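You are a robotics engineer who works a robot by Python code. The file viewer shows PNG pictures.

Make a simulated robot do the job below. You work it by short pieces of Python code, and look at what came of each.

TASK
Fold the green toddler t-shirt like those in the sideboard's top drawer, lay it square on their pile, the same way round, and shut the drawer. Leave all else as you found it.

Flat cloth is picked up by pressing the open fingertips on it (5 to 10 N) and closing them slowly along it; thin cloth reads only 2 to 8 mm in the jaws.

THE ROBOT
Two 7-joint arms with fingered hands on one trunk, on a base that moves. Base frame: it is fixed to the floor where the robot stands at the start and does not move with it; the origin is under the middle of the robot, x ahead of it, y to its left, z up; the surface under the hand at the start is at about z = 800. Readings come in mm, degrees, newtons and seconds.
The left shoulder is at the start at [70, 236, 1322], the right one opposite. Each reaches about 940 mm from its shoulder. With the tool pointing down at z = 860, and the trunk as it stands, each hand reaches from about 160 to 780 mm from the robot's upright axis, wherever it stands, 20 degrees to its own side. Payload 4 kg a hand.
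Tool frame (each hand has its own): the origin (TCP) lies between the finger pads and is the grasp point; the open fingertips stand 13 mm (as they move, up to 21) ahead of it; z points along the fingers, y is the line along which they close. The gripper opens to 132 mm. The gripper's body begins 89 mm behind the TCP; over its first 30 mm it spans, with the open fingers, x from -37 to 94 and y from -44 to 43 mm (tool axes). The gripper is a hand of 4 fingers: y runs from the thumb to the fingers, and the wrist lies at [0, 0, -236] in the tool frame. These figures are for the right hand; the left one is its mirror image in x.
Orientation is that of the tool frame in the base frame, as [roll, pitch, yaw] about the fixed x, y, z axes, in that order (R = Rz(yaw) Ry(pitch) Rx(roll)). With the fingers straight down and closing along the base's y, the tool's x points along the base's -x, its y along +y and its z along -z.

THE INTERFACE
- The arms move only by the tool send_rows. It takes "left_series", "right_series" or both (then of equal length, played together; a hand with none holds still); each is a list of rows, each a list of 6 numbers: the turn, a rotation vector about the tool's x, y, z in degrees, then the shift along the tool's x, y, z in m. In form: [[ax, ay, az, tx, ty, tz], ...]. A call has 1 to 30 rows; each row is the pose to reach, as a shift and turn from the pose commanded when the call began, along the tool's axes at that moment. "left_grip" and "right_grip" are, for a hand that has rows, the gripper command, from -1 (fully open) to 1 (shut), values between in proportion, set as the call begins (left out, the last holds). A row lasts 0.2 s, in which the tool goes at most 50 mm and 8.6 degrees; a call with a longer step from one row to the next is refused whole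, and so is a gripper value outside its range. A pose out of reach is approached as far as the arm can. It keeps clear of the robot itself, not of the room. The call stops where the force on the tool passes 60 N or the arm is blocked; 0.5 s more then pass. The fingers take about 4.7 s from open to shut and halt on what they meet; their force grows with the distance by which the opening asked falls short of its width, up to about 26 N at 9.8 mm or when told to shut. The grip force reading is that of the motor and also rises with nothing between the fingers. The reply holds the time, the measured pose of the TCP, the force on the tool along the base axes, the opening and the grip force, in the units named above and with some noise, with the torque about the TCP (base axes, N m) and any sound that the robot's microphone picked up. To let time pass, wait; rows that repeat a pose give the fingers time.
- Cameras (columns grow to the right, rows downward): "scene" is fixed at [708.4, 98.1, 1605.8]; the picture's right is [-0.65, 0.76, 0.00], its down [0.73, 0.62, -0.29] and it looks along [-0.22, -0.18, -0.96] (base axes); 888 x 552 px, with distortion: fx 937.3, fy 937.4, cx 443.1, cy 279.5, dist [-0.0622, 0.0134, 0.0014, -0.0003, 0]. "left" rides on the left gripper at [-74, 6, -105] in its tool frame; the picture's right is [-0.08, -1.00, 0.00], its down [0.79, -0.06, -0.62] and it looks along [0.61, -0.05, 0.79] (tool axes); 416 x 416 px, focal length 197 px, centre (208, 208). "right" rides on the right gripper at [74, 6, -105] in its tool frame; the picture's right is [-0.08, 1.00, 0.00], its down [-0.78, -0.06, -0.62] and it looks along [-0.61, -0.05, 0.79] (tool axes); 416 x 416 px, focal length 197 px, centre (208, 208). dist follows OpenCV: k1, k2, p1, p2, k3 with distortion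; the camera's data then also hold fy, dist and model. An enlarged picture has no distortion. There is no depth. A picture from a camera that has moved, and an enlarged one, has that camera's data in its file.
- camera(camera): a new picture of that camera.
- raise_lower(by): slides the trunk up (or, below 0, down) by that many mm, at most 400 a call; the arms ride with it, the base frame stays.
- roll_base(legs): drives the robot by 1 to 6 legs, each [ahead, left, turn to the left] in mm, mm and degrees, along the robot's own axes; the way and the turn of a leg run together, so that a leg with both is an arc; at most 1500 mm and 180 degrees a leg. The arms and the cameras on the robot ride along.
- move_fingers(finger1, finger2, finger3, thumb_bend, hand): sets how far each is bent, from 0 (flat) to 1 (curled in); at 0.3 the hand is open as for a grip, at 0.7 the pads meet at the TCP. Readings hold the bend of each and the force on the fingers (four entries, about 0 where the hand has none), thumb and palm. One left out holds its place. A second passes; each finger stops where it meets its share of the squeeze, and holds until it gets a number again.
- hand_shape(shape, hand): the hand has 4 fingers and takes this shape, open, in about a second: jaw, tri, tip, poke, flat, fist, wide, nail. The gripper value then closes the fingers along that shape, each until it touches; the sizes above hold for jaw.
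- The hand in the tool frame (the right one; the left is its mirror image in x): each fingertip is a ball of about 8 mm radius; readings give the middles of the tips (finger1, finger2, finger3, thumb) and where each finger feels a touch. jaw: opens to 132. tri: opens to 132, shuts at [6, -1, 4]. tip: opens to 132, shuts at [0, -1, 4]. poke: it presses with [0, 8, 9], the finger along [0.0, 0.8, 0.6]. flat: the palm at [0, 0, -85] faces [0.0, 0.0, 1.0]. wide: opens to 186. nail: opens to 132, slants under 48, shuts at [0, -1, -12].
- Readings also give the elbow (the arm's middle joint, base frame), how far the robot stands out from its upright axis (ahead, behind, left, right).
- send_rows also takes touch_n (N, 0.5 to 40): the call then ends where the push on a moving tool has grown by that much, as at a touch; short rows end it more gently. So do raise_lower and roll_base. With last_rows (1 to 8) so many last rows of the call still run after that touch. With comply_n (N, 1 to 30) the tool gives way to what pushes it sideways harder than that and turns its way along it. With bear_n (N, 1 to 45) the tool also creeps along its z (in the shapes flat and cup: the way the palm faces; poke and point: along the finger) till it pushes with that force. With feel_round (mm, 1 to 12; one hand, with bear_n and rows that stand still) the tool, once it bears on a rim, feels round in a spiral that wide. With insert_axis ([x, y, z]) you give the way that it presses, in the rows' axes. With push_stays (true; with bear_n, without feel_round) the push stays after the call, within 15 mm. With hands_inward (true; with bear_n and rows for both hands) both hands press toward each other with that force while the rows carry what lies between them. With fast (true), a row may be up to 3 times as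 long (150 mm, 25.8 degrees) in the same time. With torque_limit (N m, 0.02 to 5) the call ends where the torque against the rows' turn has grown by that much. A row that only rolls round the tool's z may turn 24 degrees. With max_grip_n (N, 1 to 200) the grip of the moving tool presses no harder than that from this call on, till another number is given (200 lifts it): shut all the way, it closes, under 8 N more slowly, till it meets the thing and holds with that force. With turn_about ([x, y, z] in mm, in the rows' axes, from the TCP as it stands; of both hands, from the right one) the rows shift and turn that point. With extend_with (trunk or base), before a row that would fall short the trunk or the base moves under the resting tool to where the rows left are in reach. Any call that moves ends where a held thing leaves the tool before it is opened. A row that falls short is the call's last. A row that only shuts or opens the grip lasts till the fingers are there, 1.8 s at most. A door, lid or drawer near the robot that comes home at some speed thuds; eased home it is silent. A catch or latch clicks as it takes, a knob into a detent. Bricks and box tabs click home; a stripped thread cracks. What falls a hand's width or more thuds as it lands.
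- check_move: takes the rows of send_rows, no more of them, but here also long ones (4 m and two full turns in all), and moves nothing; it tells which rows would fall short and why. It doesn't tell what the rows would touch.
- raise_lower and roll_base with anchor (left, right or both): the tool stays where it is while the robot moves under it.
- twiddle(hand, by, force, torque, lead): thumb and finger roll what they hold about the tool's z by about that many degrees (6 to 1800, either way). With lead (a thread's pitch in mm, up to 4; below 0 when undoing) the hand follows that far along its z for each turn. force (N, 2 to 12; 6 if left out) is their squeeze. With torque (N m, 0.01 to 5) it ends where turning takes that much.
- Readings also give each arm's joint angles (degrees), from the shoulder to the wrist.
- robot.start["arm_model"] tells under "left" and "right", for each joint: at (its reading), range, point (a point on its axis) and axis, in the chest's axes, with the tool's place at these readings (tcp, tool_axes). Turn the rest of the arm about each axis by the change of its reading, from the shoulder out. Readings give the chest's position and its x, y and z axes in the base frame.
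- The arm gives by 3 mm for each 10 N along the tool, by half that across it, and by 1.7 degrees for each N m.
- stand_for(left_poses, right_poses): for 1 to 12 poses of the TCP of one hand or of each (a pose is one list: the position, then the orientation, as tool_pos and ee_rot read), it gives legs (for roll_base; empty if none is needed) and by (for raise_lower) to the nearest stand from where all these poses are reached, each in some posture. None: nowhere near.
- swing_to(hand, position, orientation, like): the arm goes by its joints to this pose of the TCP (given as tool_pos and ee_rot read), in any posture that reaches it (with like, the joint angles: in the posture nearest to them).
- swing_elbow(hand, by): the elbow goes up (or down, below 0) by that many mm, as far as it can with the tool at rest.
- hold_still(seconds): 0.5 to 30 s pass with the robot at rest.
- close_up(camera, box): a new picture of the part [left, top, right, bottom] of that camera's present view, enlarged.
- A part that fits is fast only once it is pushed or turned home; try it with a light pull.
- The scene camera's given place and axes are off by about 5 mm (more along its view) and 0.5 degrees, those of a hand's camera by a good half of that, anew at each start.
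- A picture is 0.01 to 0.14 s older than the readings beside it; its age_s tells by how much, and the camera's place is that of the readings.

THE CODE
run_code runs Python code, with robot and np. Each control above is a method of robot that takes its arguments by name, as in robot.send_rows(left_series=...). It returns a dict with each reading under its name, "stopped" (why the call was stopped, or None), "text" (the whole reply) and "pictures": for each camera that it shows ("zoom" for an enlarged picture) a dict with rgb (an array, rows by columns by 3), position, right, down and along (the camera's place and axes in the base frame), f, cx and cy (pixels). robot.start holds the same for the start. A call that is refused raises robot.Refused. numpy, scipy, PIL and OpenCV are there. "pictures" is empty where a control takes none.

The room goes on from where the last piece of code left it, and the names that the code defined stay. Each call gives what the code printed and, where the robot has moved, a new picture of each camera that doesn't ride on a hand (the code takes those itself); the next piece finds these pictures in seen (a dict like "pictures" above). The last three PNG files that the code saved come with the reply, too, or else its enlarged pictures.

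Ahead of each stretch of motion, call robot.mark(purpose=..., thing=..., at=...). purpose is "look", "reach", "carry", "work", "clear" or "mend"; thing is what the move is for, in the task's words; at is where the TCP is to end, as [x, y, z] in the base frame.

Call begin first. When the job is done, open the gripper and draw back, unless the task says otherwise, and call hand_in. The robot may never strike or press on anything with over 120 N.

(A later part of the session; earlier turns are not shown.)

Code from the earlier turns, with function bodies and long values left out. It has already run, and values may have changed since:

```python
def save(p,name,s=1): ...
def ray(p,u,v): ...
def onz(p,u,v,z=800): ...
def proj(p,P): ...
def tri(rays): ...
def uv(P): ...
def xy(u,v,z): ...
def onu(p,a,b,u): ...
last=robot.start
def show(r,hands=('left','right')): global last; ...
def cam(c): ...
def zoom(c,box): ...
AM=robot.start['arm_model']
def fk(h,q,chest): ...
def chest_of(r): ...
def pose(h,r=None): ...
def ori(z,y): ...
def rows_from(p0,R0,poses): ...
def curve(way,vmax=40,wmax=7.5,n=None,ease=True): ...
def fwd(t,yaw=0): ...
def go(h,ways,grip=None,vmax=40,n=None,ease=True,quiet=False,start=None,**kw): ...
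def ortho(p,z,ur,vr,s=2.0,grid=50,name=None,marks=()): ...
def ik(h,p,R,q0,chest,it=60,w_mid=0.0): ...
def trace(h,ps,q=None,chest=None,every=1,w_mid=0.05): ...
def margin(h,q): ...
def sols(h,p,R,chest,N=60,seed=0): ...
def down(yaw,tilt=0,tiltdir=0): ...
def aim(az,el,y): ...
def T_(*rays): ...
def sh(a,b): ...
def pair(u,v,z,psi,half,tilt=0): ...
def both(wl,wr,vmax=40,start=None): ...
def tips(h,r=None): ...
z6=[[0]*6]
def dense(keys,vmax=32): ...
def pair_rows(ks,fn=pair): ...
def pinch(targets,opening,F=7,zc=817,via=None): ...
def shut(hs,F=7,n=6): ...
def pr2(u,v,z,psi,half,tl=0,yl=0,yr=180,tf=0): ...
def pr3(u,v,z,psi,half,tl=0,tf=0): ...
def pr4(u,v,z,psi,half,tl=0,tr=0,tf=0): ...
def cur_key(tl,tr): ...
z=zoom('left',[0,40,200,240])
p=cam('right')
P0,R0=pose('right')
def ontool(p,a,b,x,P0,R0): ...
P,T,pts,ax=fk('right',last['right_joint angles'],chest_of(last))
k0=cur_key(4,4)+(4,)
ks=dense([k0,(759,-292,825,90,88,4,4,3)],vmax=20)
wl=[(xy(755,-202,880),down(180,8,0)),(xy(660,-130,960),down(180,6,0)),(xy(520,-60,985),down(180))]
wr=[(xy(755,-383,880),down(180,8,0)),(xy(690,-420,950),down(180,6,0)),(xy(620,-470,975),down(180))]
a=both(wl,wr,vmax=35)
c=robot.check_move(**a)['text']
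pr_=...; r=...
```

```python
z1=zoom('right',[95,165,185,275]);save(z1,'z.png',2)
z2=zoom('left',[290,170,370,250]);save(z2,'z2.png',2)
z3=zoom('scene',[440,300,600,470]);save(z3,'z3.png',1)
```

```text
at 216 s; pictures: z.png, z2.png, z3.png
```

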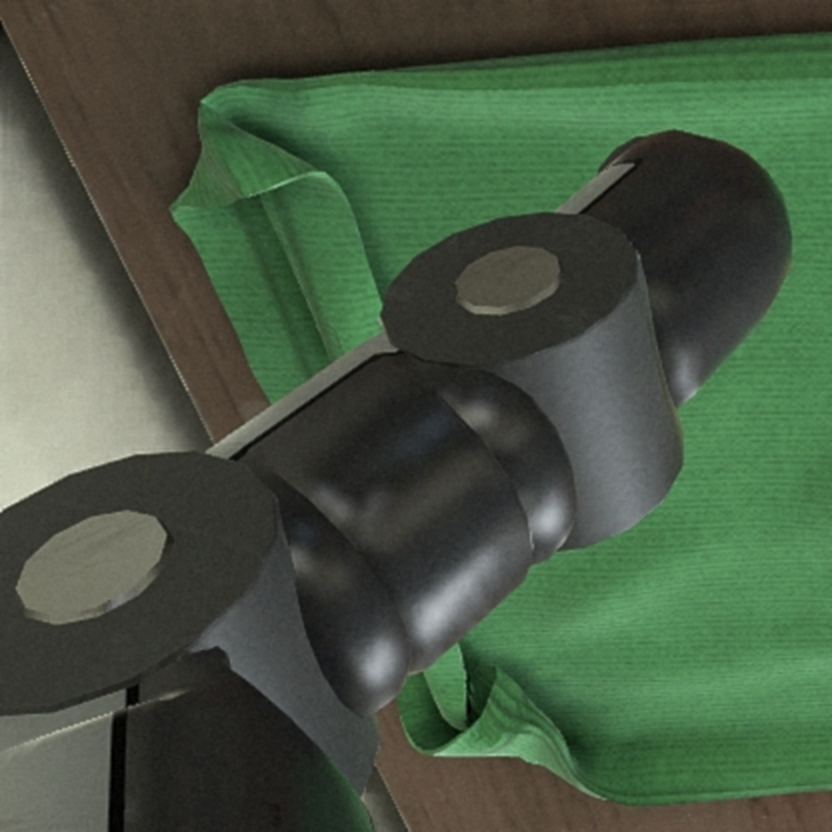

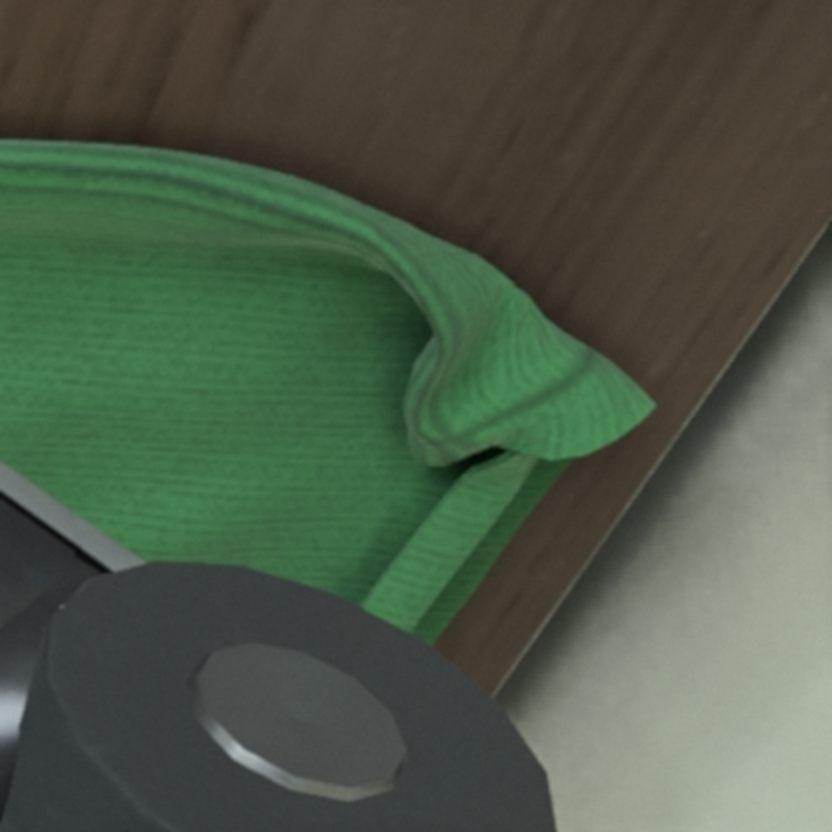

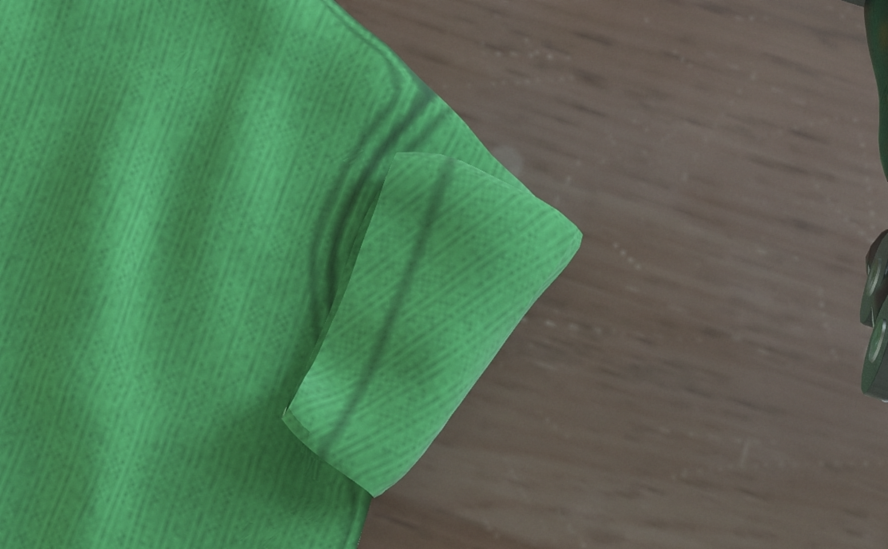

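```python
print('hem tip',T_(ray(z2,655/2,405/2),ray(z1,435/2,755/2)))
print('corner',T_(ray(z2,425/2,455/2),ray(z1,497/2,668/2)))
print('corner b',T_(ray(z2,425/2,455/2),ray(z1,470/2,685/2)))
print('seam',T_(ray(z2,435/2,330/2),ray(z1,545/2,720/2)))
print('seam',T_(ray(z2,380/2,240/2),ray(z1,590/2,790/2)))
for n,q in dict(cornerB=(205,100),hemB=(172,210),turn=(325,175),hemB2=(265,400),seam=(500,70)).items():
    print(n,[uv(onz(z1,q[0]/2,q[1]/2,zz)).round().tolist() for zz in (801,810,820)])
z4=zoom('right',[215,245,285,285]);save(z4,'z.png',2)
z5=zoom('left',[175,150,265,205]);save(z5,'z2.png',2)
ortho(pr_,803,(430,830),(-520,-100),s=2,name='o.png')
```

```text
hem tip (array([ 790. , -183.3,  813.4]), array([0.7, 0.7]))
corner (array([ 767.5, -206.9,  800.9]), array([0.1, 0.1]))
corner b (array([ 771. , -206.6,  803.3]), array([4.4, 4.4]))
seam (array([ 758.8, -180.7,  799.2]), array([1.1, 1.1]))
seam (array([ 742.6, -160.1,  806.3]), array([7.3, 7.3]))
cornerB [[782.0, -397.0, 801.0], [777.0, -402.0, 810.0], [771.0, -407.0, 820.0]]
hemB [[800.0, -370.0, 801.0], [794.0, -376.0, 810.0], [788.0, -382.0, 820.0]]
turn [[763.0, -377.0, 801.0], [758.0, -382.0, 810.0], [752.0, -388.0, 820.0]]
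hemB2 [[799.0, -313.0, 801.0], [793.0, -321.0, 810.0], [787.0, -329.0, 820.0]]
seam [[717.0, -400.0, 801.0], [714.0, -404.0, 810.0], [710.0, -409.0, 820.0]]
at 216 s; pictures: z.png, z2.png, o.png
```

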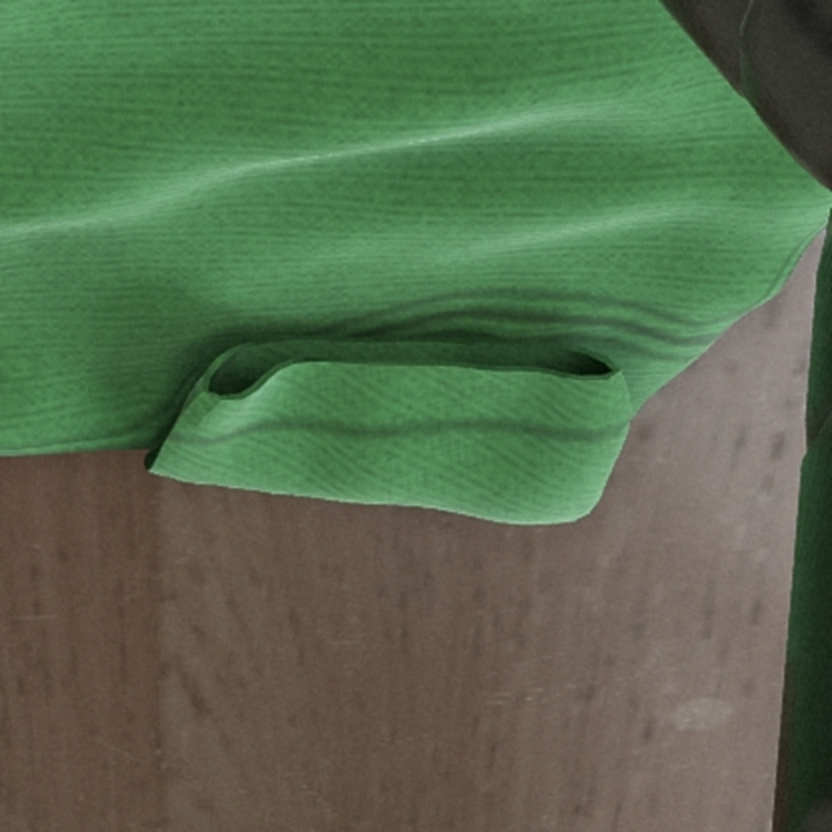

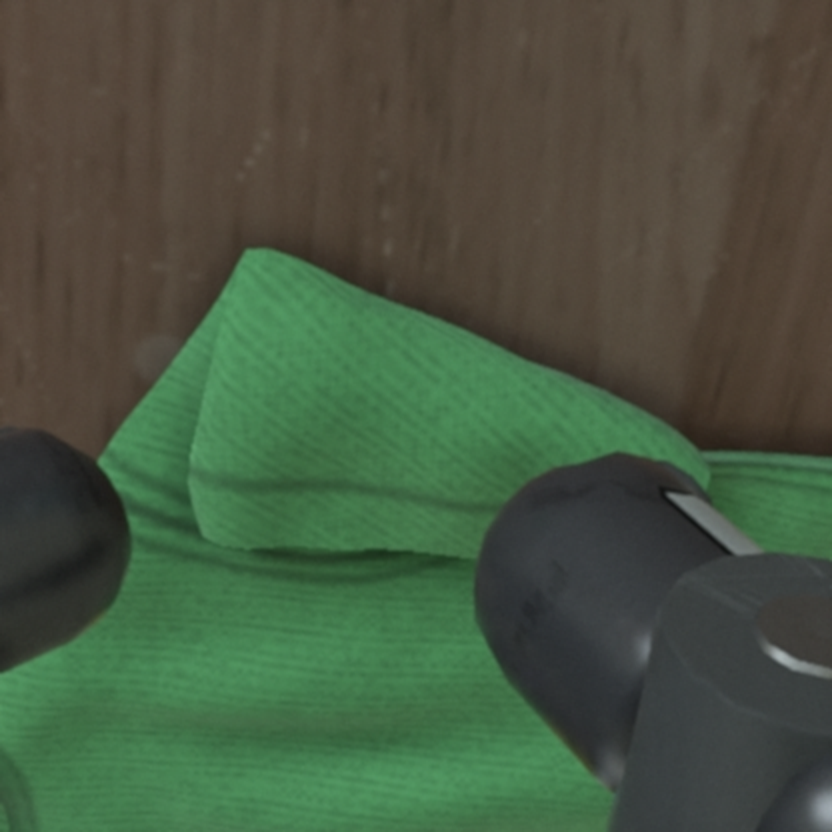

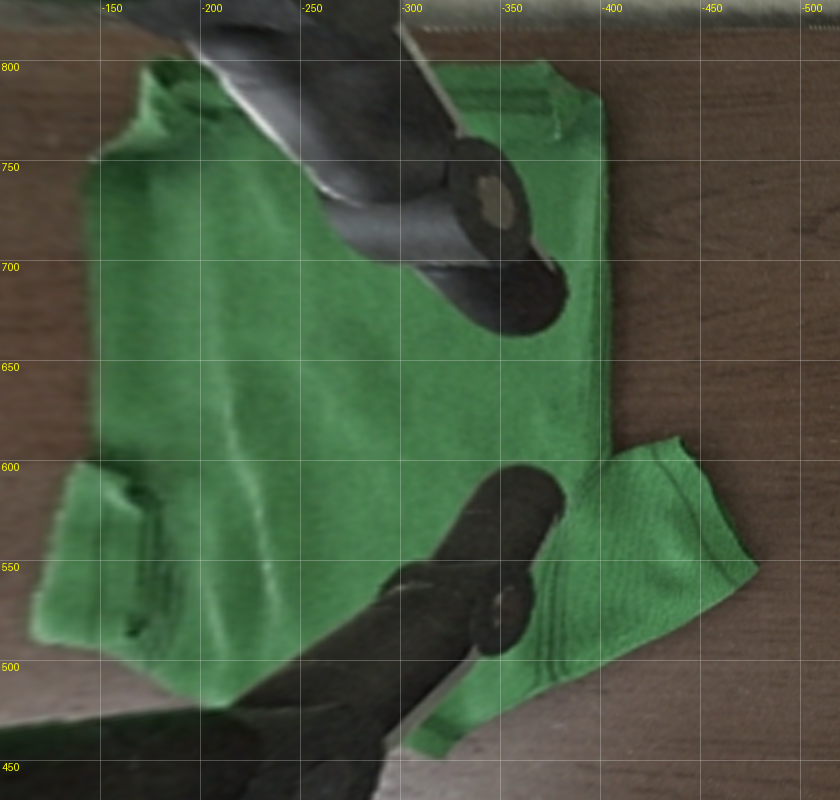

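```python
robot.mark(purpose='mend',thing='turned-in cuff of the green t-shirt',at=xy(548,-197,814).tolist())
RL=down(180,6,270);RR=down(180,6,90)
wl=[(xy(540,-170,880),RL),(xy(548,-197,826),RL)]
wr=[(xy(560,-335,880),RR),(xy(545,-308,826),RR)]
a=both(wl,wr,vmax=32);c=robot.check_move(**a)['text'];print(c[:100])
if c.startswith('every'):
    r=robot.send_rows(**a);show(r)
    a={}
    for h,(u,v,R) in {'left':(548,-197,RL),'right':(545,-308,RR)}.items():
        rr=rows_from(*pose(h),curve([pose(h),(xy(u,v,816),R)],n=2));a[h+'_series']=rr+[rr[-1]]*4
    r=robot.send_rows(**a,bear_n=4);show(r)
    print(tips('left'),tips('right'))
    save(cam('left'),'l.png',2)
```

```text
every row is in reach
left fingertips at the last pose, as now bent (base frame): [[478.0, 1.0, 836.
t 218.6 stopped None base [152.8, -226.7, 21.2] chest z 1265.9
left uvz [ 548.2 -197.3  826.7] rot [-180.    -6.2  -68.4] F(uvz) [ 0.  -0.2  0.3] open 25.4 grip 0.0 q [  95.3   21.5 -121.2  101.6  -54.3    0.2  -11.2] elb [ 466.8   69.6 1281. ]
right uvz [ 546.1 -307.4  826.2] rot [179.5   5.9 -68.5] F(uvz) [-0.  -0.9  0.1] open 25.0 grip 0.1 q [  92.5   17.6 -117.1   98.4  -57.8    0.   -10.4] elb [ 471.3 -582.  1267. ]
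t 220.0 stopped None base [152.8, -226.7, 21.3] chest z 1266.0
left uvz [ 547.  -197.8  812.4] rot [179.9  -6.2 -68.9] F(uvz) [0.  0.3 4.2] open 25.4 grip 0.0 q [  93.6   20.9 -121.8  100.1  -53.3   -0.5  -12.5] elb [ 467.4   65.9 1270.9]
right uvz [ 544.7 -307.8  813.5] rot [-179.8    6.2  -68.7] F(uvz) [-0.7 -1.3  4.6] open 25.2 grip 0.0 q [  91.    17.7 -117.7   98.   -56.5   -1.9  -10.8] elb [ 470.9 -582.9 1258. ]
[[ 444.2 -172.6  821.9]
 [ 527.3 -198.3  807.6]
 [ 445.3 -219.1  826.9]
 [ 569.2 -198.9  809.2]] [[ 441.5 -331.7  822.2]
 [ 525.4 -306.8  808.6]
 [ 446.2 -285.4  824.4]
 [ 567.  -307.2  810.5]]
at 220 s; pictures: scene, l.png
```

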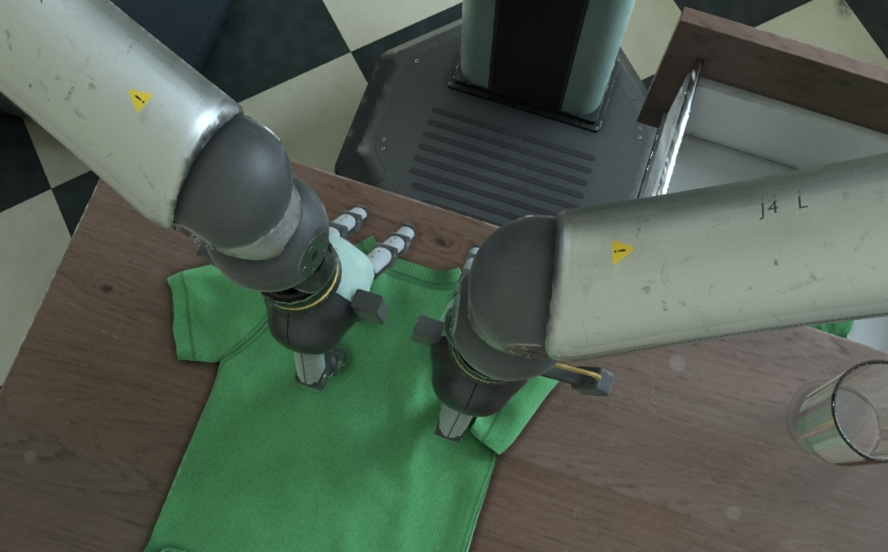

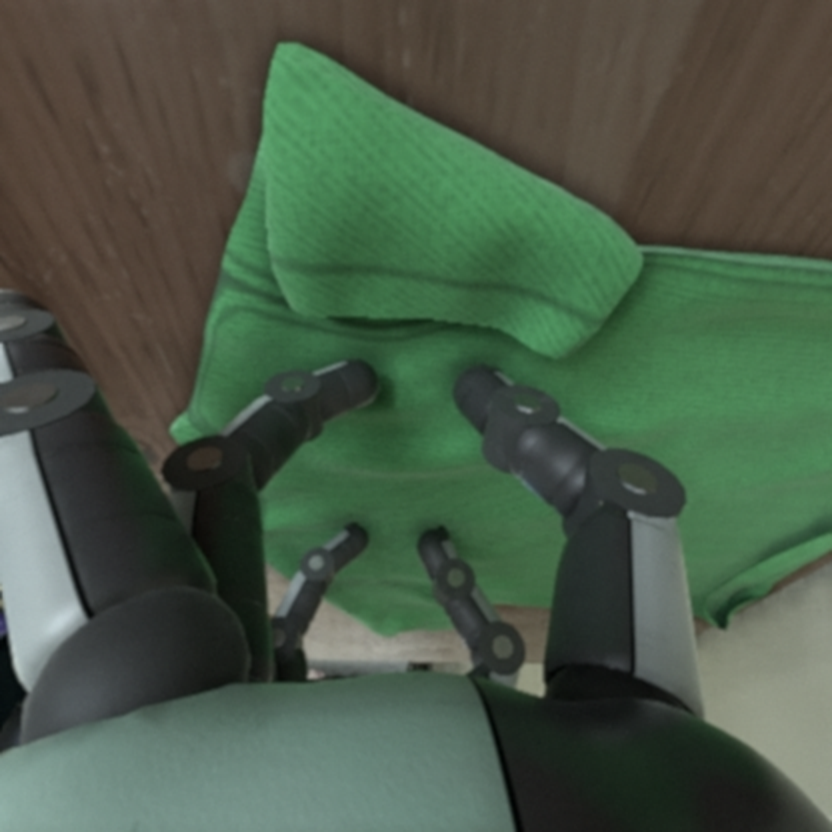

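```python
robot.mark(purpose='mend',thing='turned-in cuff of the green t-shirt',at=xy(585,-60,816).tolist())
r=go('left',[(xy(548,-190,815.6),RL),(xy(556,-145,815.6),down(174,6,264)),(xy(573,-98,815.2),down(164,6,254)),(xy(585,-66,815.2),down(160,6,250))],vmax=14)
print(uv(r['right_ft_force']))
save(cam('left'),'l.png',2)
```

```text
t 222.9 stopped None base [152.8, -226.7, 21.2] chest z 1264.6
left uvz [584.9 -65.6 814.4] rot [179.7  -5.9 -88.2] F(uvz) [ 0.  -0.2  0.2] open 25.6 grip 0.1 q [  97.2   34.2 -127.5   95.5  -52.4    7.4  -48.9] elb [ 434.9  142.1 1284. ]
[-0.3 -1.6  4.9]
at 223 s; pictures: scene, l.png
```

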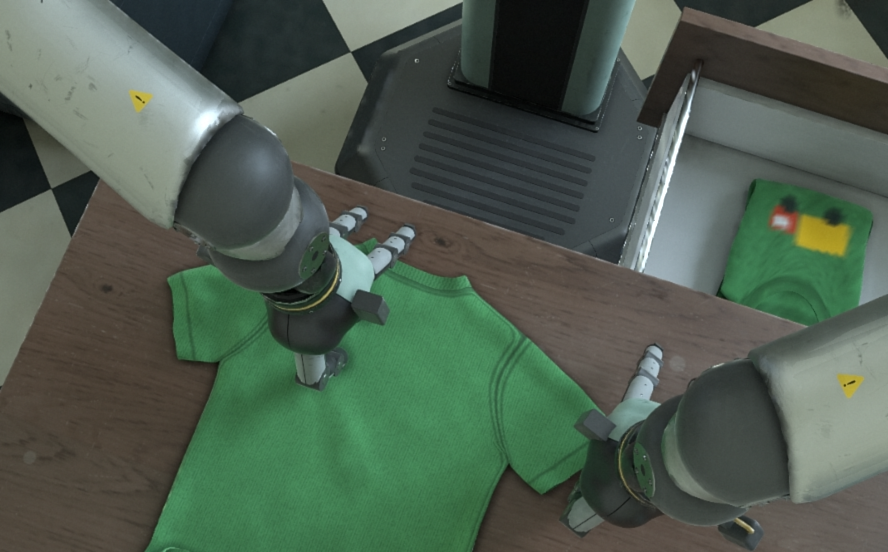

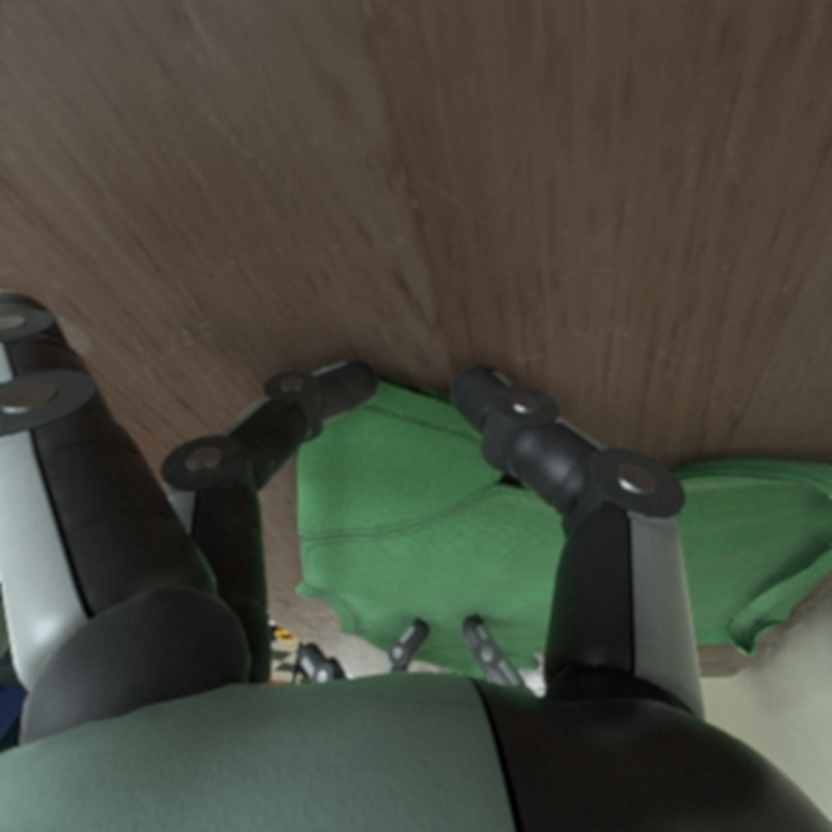

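```python
robot.mark(purpose='mend',thing='curled hem corner of the green t-shirt',at=xy(750,-225,814).tolist())
RL=down(180,6,270);RR=down(180,6,90)
wl=[(xy(592,-68,845),down(163,6,253)),(xy(680,-160,875),down(175,6,265)),(xy(748,-222,842),RL)]
wr=[(xy(552,-309,845),RR),(xy(660,-325,870),RR),(xy(735,-335,842),RR)]
a=both(wl,wr,vmax=32);c=robot.check_move(**a)['text'];print(c[:100])
if c.startswith('every'):
    r=robot.send_rows(**a);show(r)
    pl=cam('left');pr_=cam('right');save(pl,'l.png',2);save(pr_,'r.png',2)
    ortho(pl,803,(660,830),(-330,-110),s=4,name='o.png')
```

```text
every row is in reach
left fingertips at the last pose, as now bent (base frame): [[673.0, 51.0, 851
t 226.1 stopped None base [152.8, -226.7, 21.2] chest z 1268.5
left uvz [ 748.2 -223.   841.7] rot [-179.7   -6.1  -69.1] F(uvz) [ 0.1 -0.4  0. ] open 25.7 grip 0.1 q [  88.3   -4.9 -127.5   35.6  -58.9   32.   -40. ] elb [ 476.1  -86.8 1240. ]
right uvz [ 735.2 -335.6  840.9] rot [-180.     5.9  -68.8] F(uvz) [ 0.1 -0.8  0.1] open 24.8 grip 0.1 q [  90.4    1.6 -124.9   46.4  -58.2   26.9  -37.4] elb [ 480.  -487.9 1252.9]
at 226 s; pictures: scene, l.png, r.png, o.png
```

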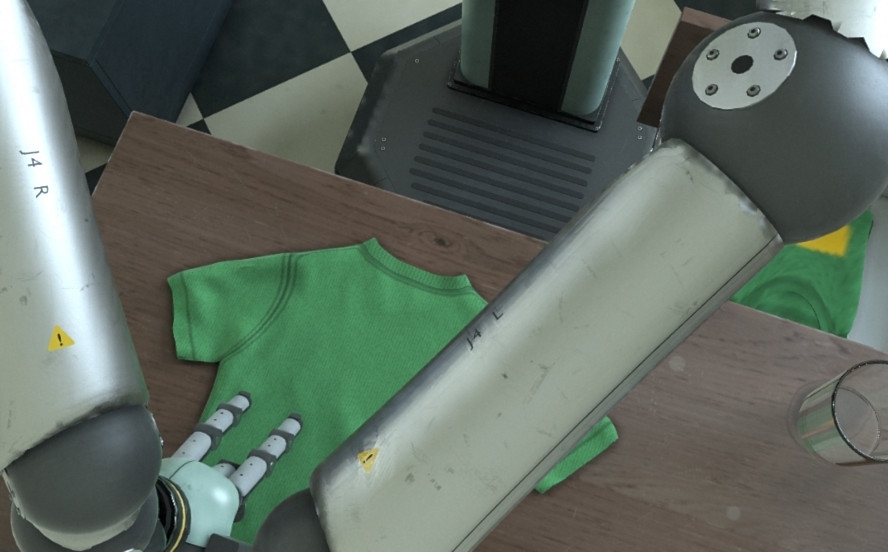

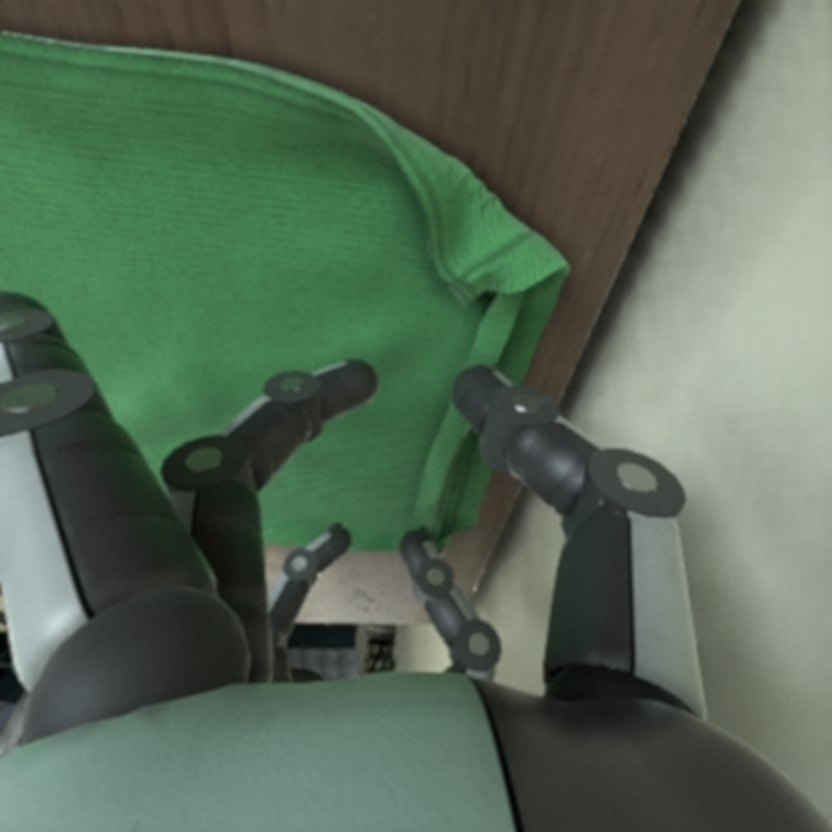

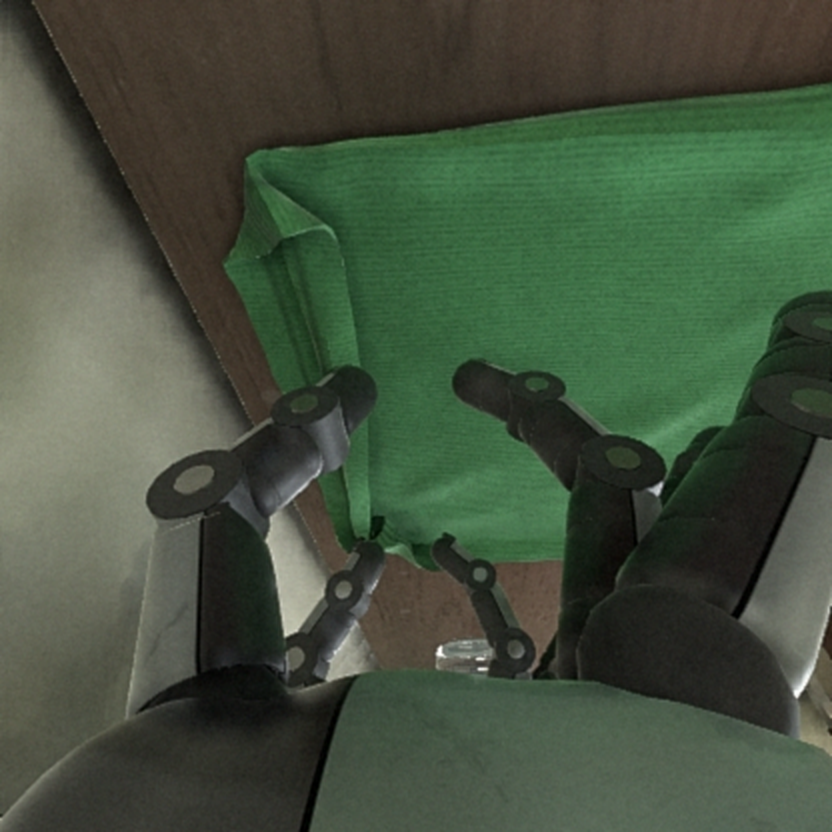

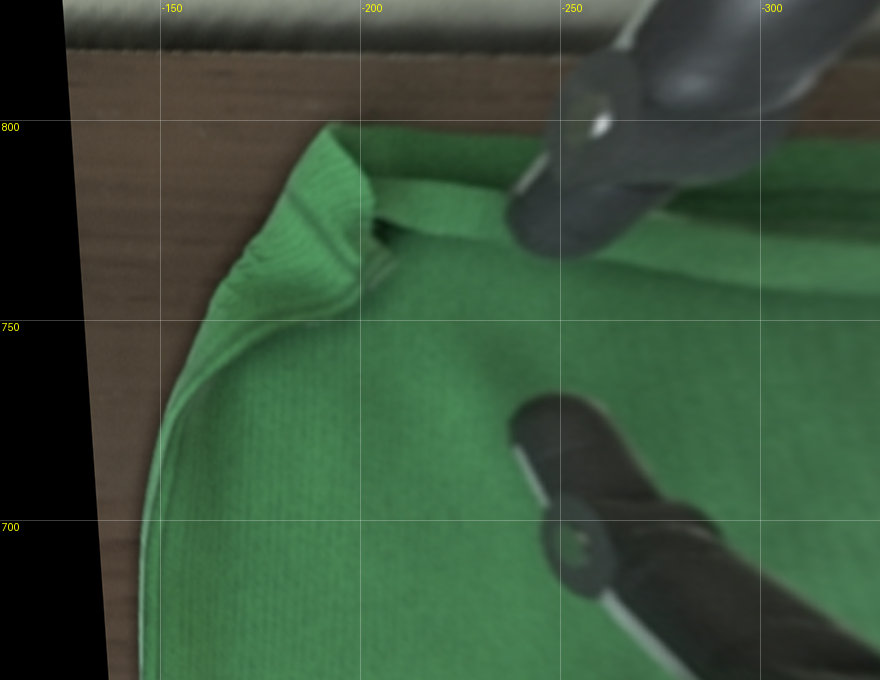

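```python
a={}
for h,(u,v,R) in {'left':(735,-226,RL),'right':(728,-337,RR)}.items():
    rr=rows_from(*pose(h),curve([pose(h),(xy(u,v,816),R)],n=4));a[h+'_series']=rr+[rr[-1]]*4
r=robot.send_rows(**a,bear_n=4);show(r)
z0=r['left_tool_pos'][2]
RL2=down(180,6,270)
r=go('left',[(xy(737,-220,z0+3),RL),(xy(745,-200,z0+3),RL),(xy(757,-165,z0+2.7),RL),(xy(761,-122,z0+2.5),RL)],vmax=12)
print(uv(r['right_ft_force']),tips('left'))
pl=cam('left');save(pl,'l.png',2);save(cam('right'),'r.png',2)
```

```text
t 228.2 stopped None base [152.8, -226.7, 21.2] chest z 1268.7
left uvz [ 734.7 -226.   812.9] rot [-179.9   -5.6  -68.6] F(uvz) [0.2 0.1 5. ] open 22.7 grip 0.0 q [  85.6   -4.6 -126.6   36.7  -57.7   28.7  -38.6] elb [ 474.7  -84.8 1223.9]
right uvz [ 727.8 -336.6  813.3] rot [-179.8    6.   -68.4] F(uvz) [0.4 0.  5.5] open 24.6 grip 0.0 q [  87.6    1.7 -125.1   45.9  -56.1   25.2  -37.6] elb [ 478.9 -488.4 1236. ]
t 231.8 stopped None base [152.8, -226.7, 21.3] chest z 1268.6
left uvz [ 760.3 -123.   813.1] rot [179.6  -6.3 -68.5] F(uvz) [ 0.3 -0.3  0.3] open 22.7 grip 0.2 q [  85.9    3.2 -130.9   34.2  -55.4   34.9  -46.5] elb [ 478.9  -36.2 1223.1]
[ 0.7 -0.3  4.9] [[ 657.4  -98.4  823.1]
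 [ 740.3 -123.8  807.1]
 [ 658.9 -144.9  828.2]
 [ 781.7 -123.1  808.6]]
at 232 s; pictures: scene, l.png, r.png
```

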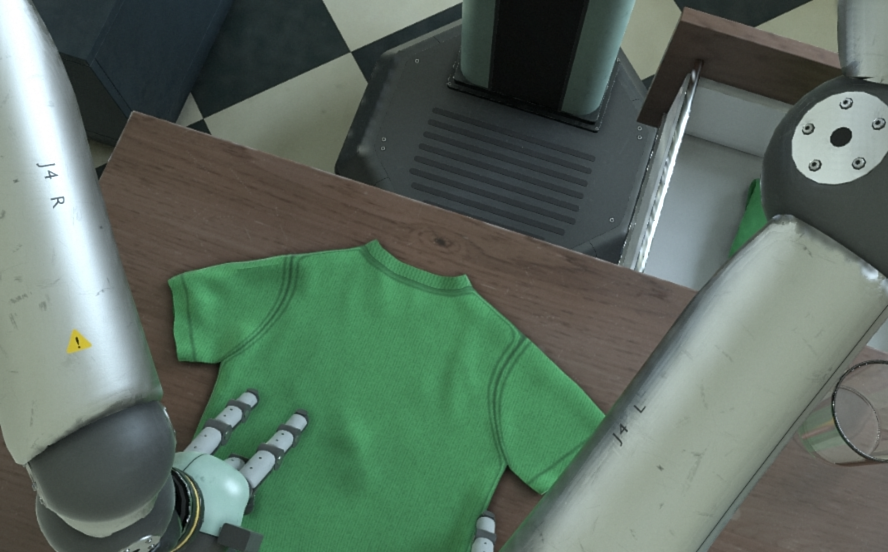

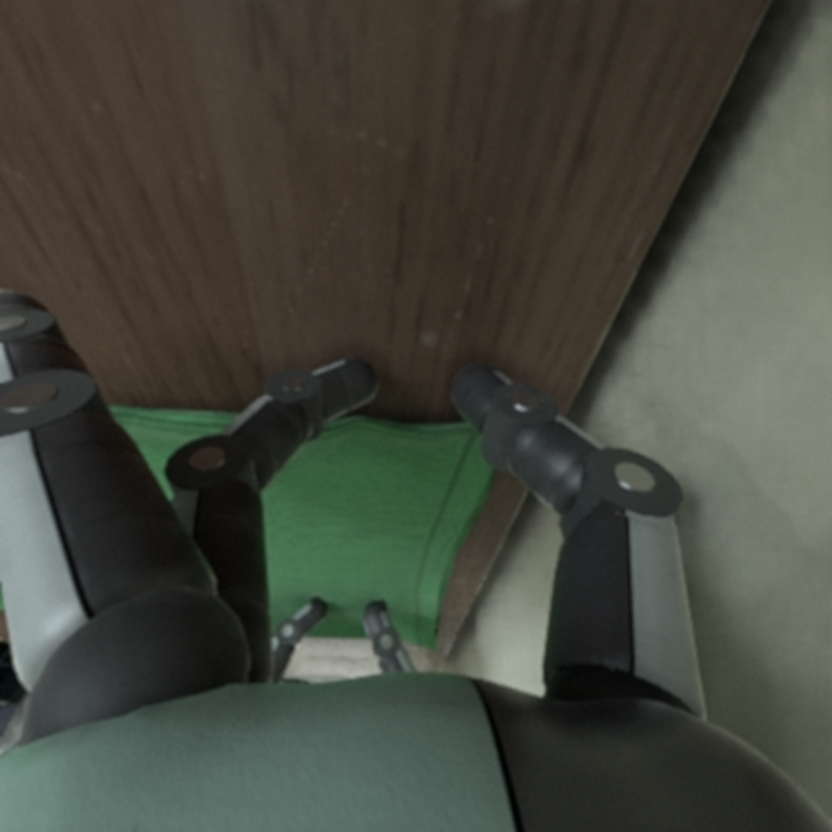

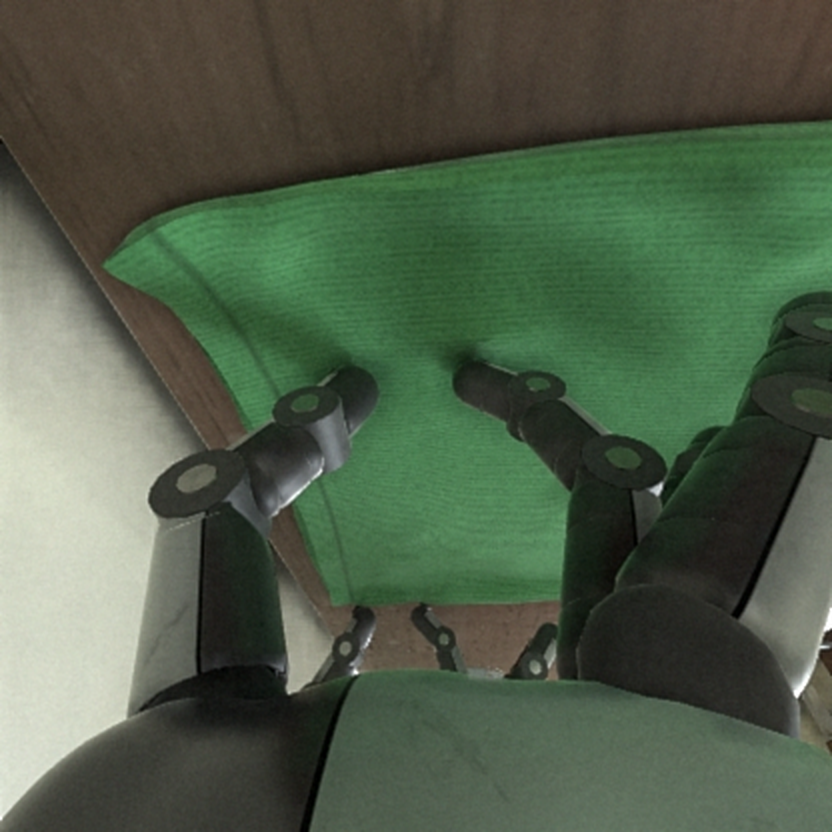

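```python
S=cam('scene');zs=zoom('scene',[150,220,680,552])
ortho(zs,803,(430,780),(-500,-40),s=2,name='o.png')
ortho(cam('left'),803,(660,830),(-330,-100),s=3.5,name='o2.png')
ortho(cam('right'),803,(620,830),(-430,-130),s=3,name='o3.png')
```

```text
at 232 s; pictures: o.png, o2.png, o3.png
```

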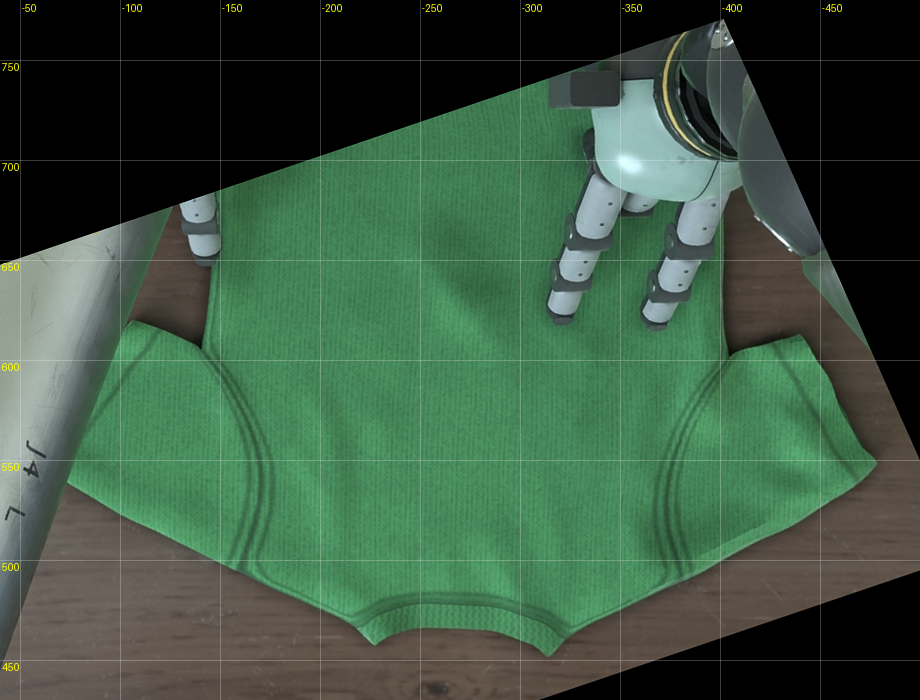

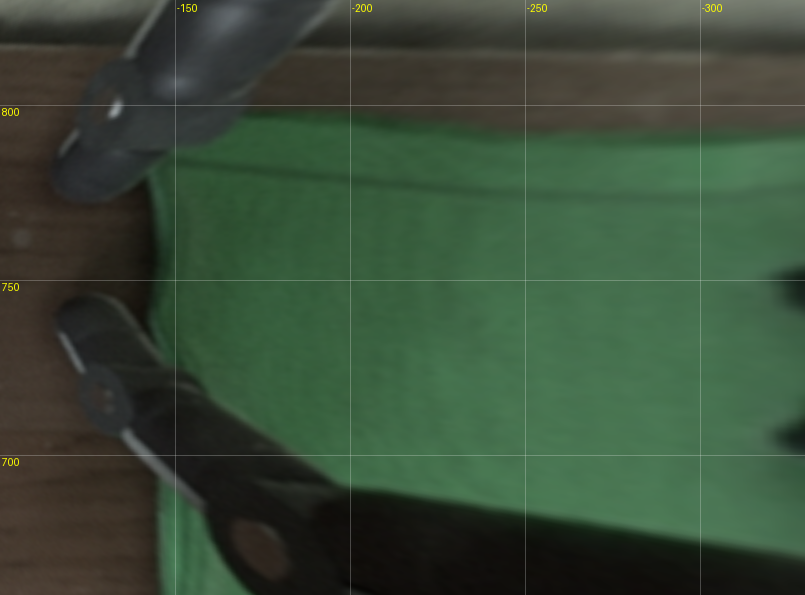

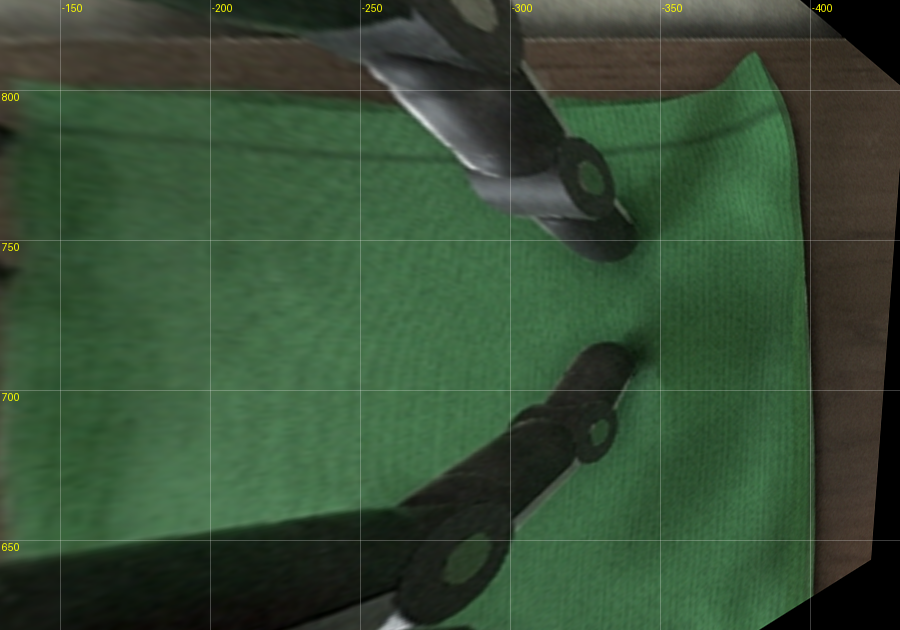

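```python
print('cuff tip',uv(onz(S,619,437,803)))
def segd(a0,a1,b0,b1):
    t=np.linspace(0,1,30);A=a0+np.outer(t,a1-a0);Bb=b0+np.outer(t,b1-b0)
    return np.linalg.norm(A[:,None]-Bb[None],axis=2).min()
def clear_(pl_,pr2_,ql=None,qr=None):
    ch=chest_of(last);ql=ql if ql is not None else last['left_joint angles'];qr=qr if qr is not None else last['right_joint angles'];out=[]
    for (p1,R1),(p2,R2) in zip(pl_,pr2_):
        ql,e1,_,a=ik('left',p1,R1,ql,ch,30,.1);qr,e2,_,b=ik('right',p2,R2,qr,ch,30,.1)
        A=[(a[3],a[5]),(a[5],p1)];Bs=[(b[3],b[5]),(b[5],p2)]
        out.append((round(min(segd(*x,*y) for x in A for y in Bs)),round(e1),round(e2)))
    print(out);print(ql.round(),qr.round());return ql,qr
RfA=down(180,8,270);RnA=down(146,25,56)
wl=[(xy(761,-128,830),RL),(xy(761,-148,832),RfA),(xy(761,-153,824),RfA)]
wr=[(xy(722,-335,845),RR),(xy(610,-250,880),down(165,18,70)),(xy(575,-125,860),RnA),(xy(579,-92,826),RnA)]
a=both(wl,wr,vmax=32);c=robot.check_move(**a)['text'];print(c[:400]);n=len(a['left_series'])
q=clear_(curve([pose('left')]+wl,n=n),curve([pose('right')]+wr,n=n))
```

```text
cuff tip [553.1 -56.8 803. ]
every row is in reach
left fingertips at the last pose, as now bent (base frame): [[660.0, 121.0, 832.0], [746.0, 128.0, 818.0], [677.0, 79.0, 838.0], [785.0, 143.0, 820.0]]
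right fingertips at the last pose, as now bent (base frame): [[467.0, 124.0, 826.0], [554.0, 133.0, 820.0], [480.0, 165.0, 843.0], [595.0, 123.0, 821.0]]
[(217, 0, 0), (217, 0, 0), (212, 0, 0), (204, 0, 0), (198, 0, 0), (196, 0, 0), (194, 0, 0), (190, 0, 0), (186, 0, 0), (184, 0, 0), (172, 0, 0), (160, 0, 0), (157, 0, 0), (157, 0, 0)]
[  84.   -1. -128.   27.  -59.   36.  -50.] [ 69.   2. -92.  80. -58. -27.  11.]
at 232 s; pictures: scene
```

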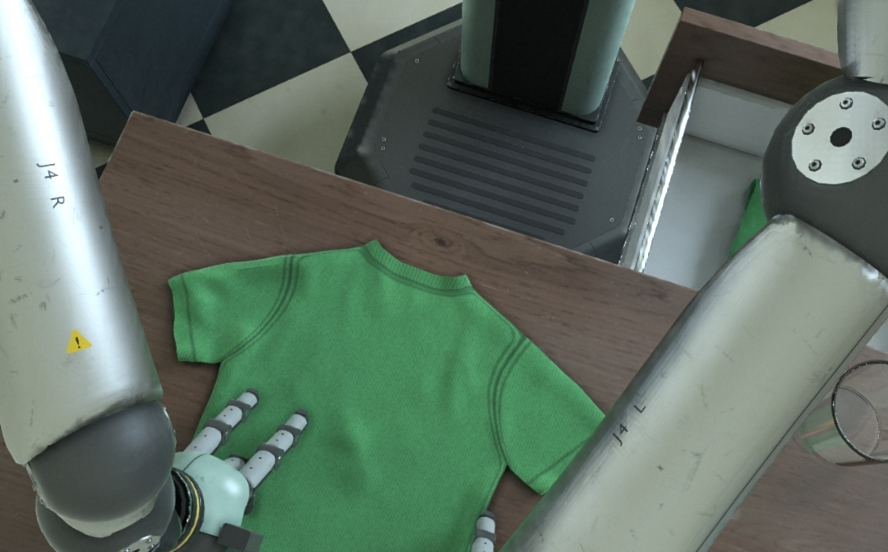

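```python
robot.mark(purpose='reach',thing='cuff and side seam of the green t-shirt',at=xy(579,-92,814).tolist())
r=robot.send_rows(**a);show(r)
print(tips('left'),tips('right'))
pl=cam('left');pr_=cam('right');save(pl,'l.png',2);save(pr_,'r.png',2)
ortho(pr_,803,(500,680),(-200,-20),s=4,name='o.png',marks=[t[:2] for t in tips('right')])
```

```text
t 235.9 stopped None base [152.8, -226.7, 21.3] chest z 1265.3
left uvz [ 761.4 -152.   823.5] rot [-180.    -7.9  -68.7] F(uvz) [ 0.  -0.2  0. ] open 22.7 grip 0.0 q [  87.     2.2 -128.6   35.4  -56.    34.1  -45.1] elb [ 479.9  -44.3 1228.2]
right uvz [578.9 -91.6 824.9] rot [ 179.9   24.8 -102.6] F(uvz) [ 0.  -1.6 -1. ] open 24.6 grip 0.0 q [  79.5   -0.3 -104.9   82.4  -50.5  -18.9   21. ] elb [ 471.6 -471.4 1193.9]
[[ 658.5 -126.9  832.1]
 [ 741.4 -152.9  817.4]
 [ 659.8 -173.2  838.5]
 [ 782.8 -152.2  819.2]] [[ 479.   -55.4  825.9]
 [ 563.5  -79.1  820.5]
 [ 506.9  -22.2  842.8]
 [ 598.  -102.6  821.3]]
at 236 s; pictures: scene, l.png, r.png, o.png
```

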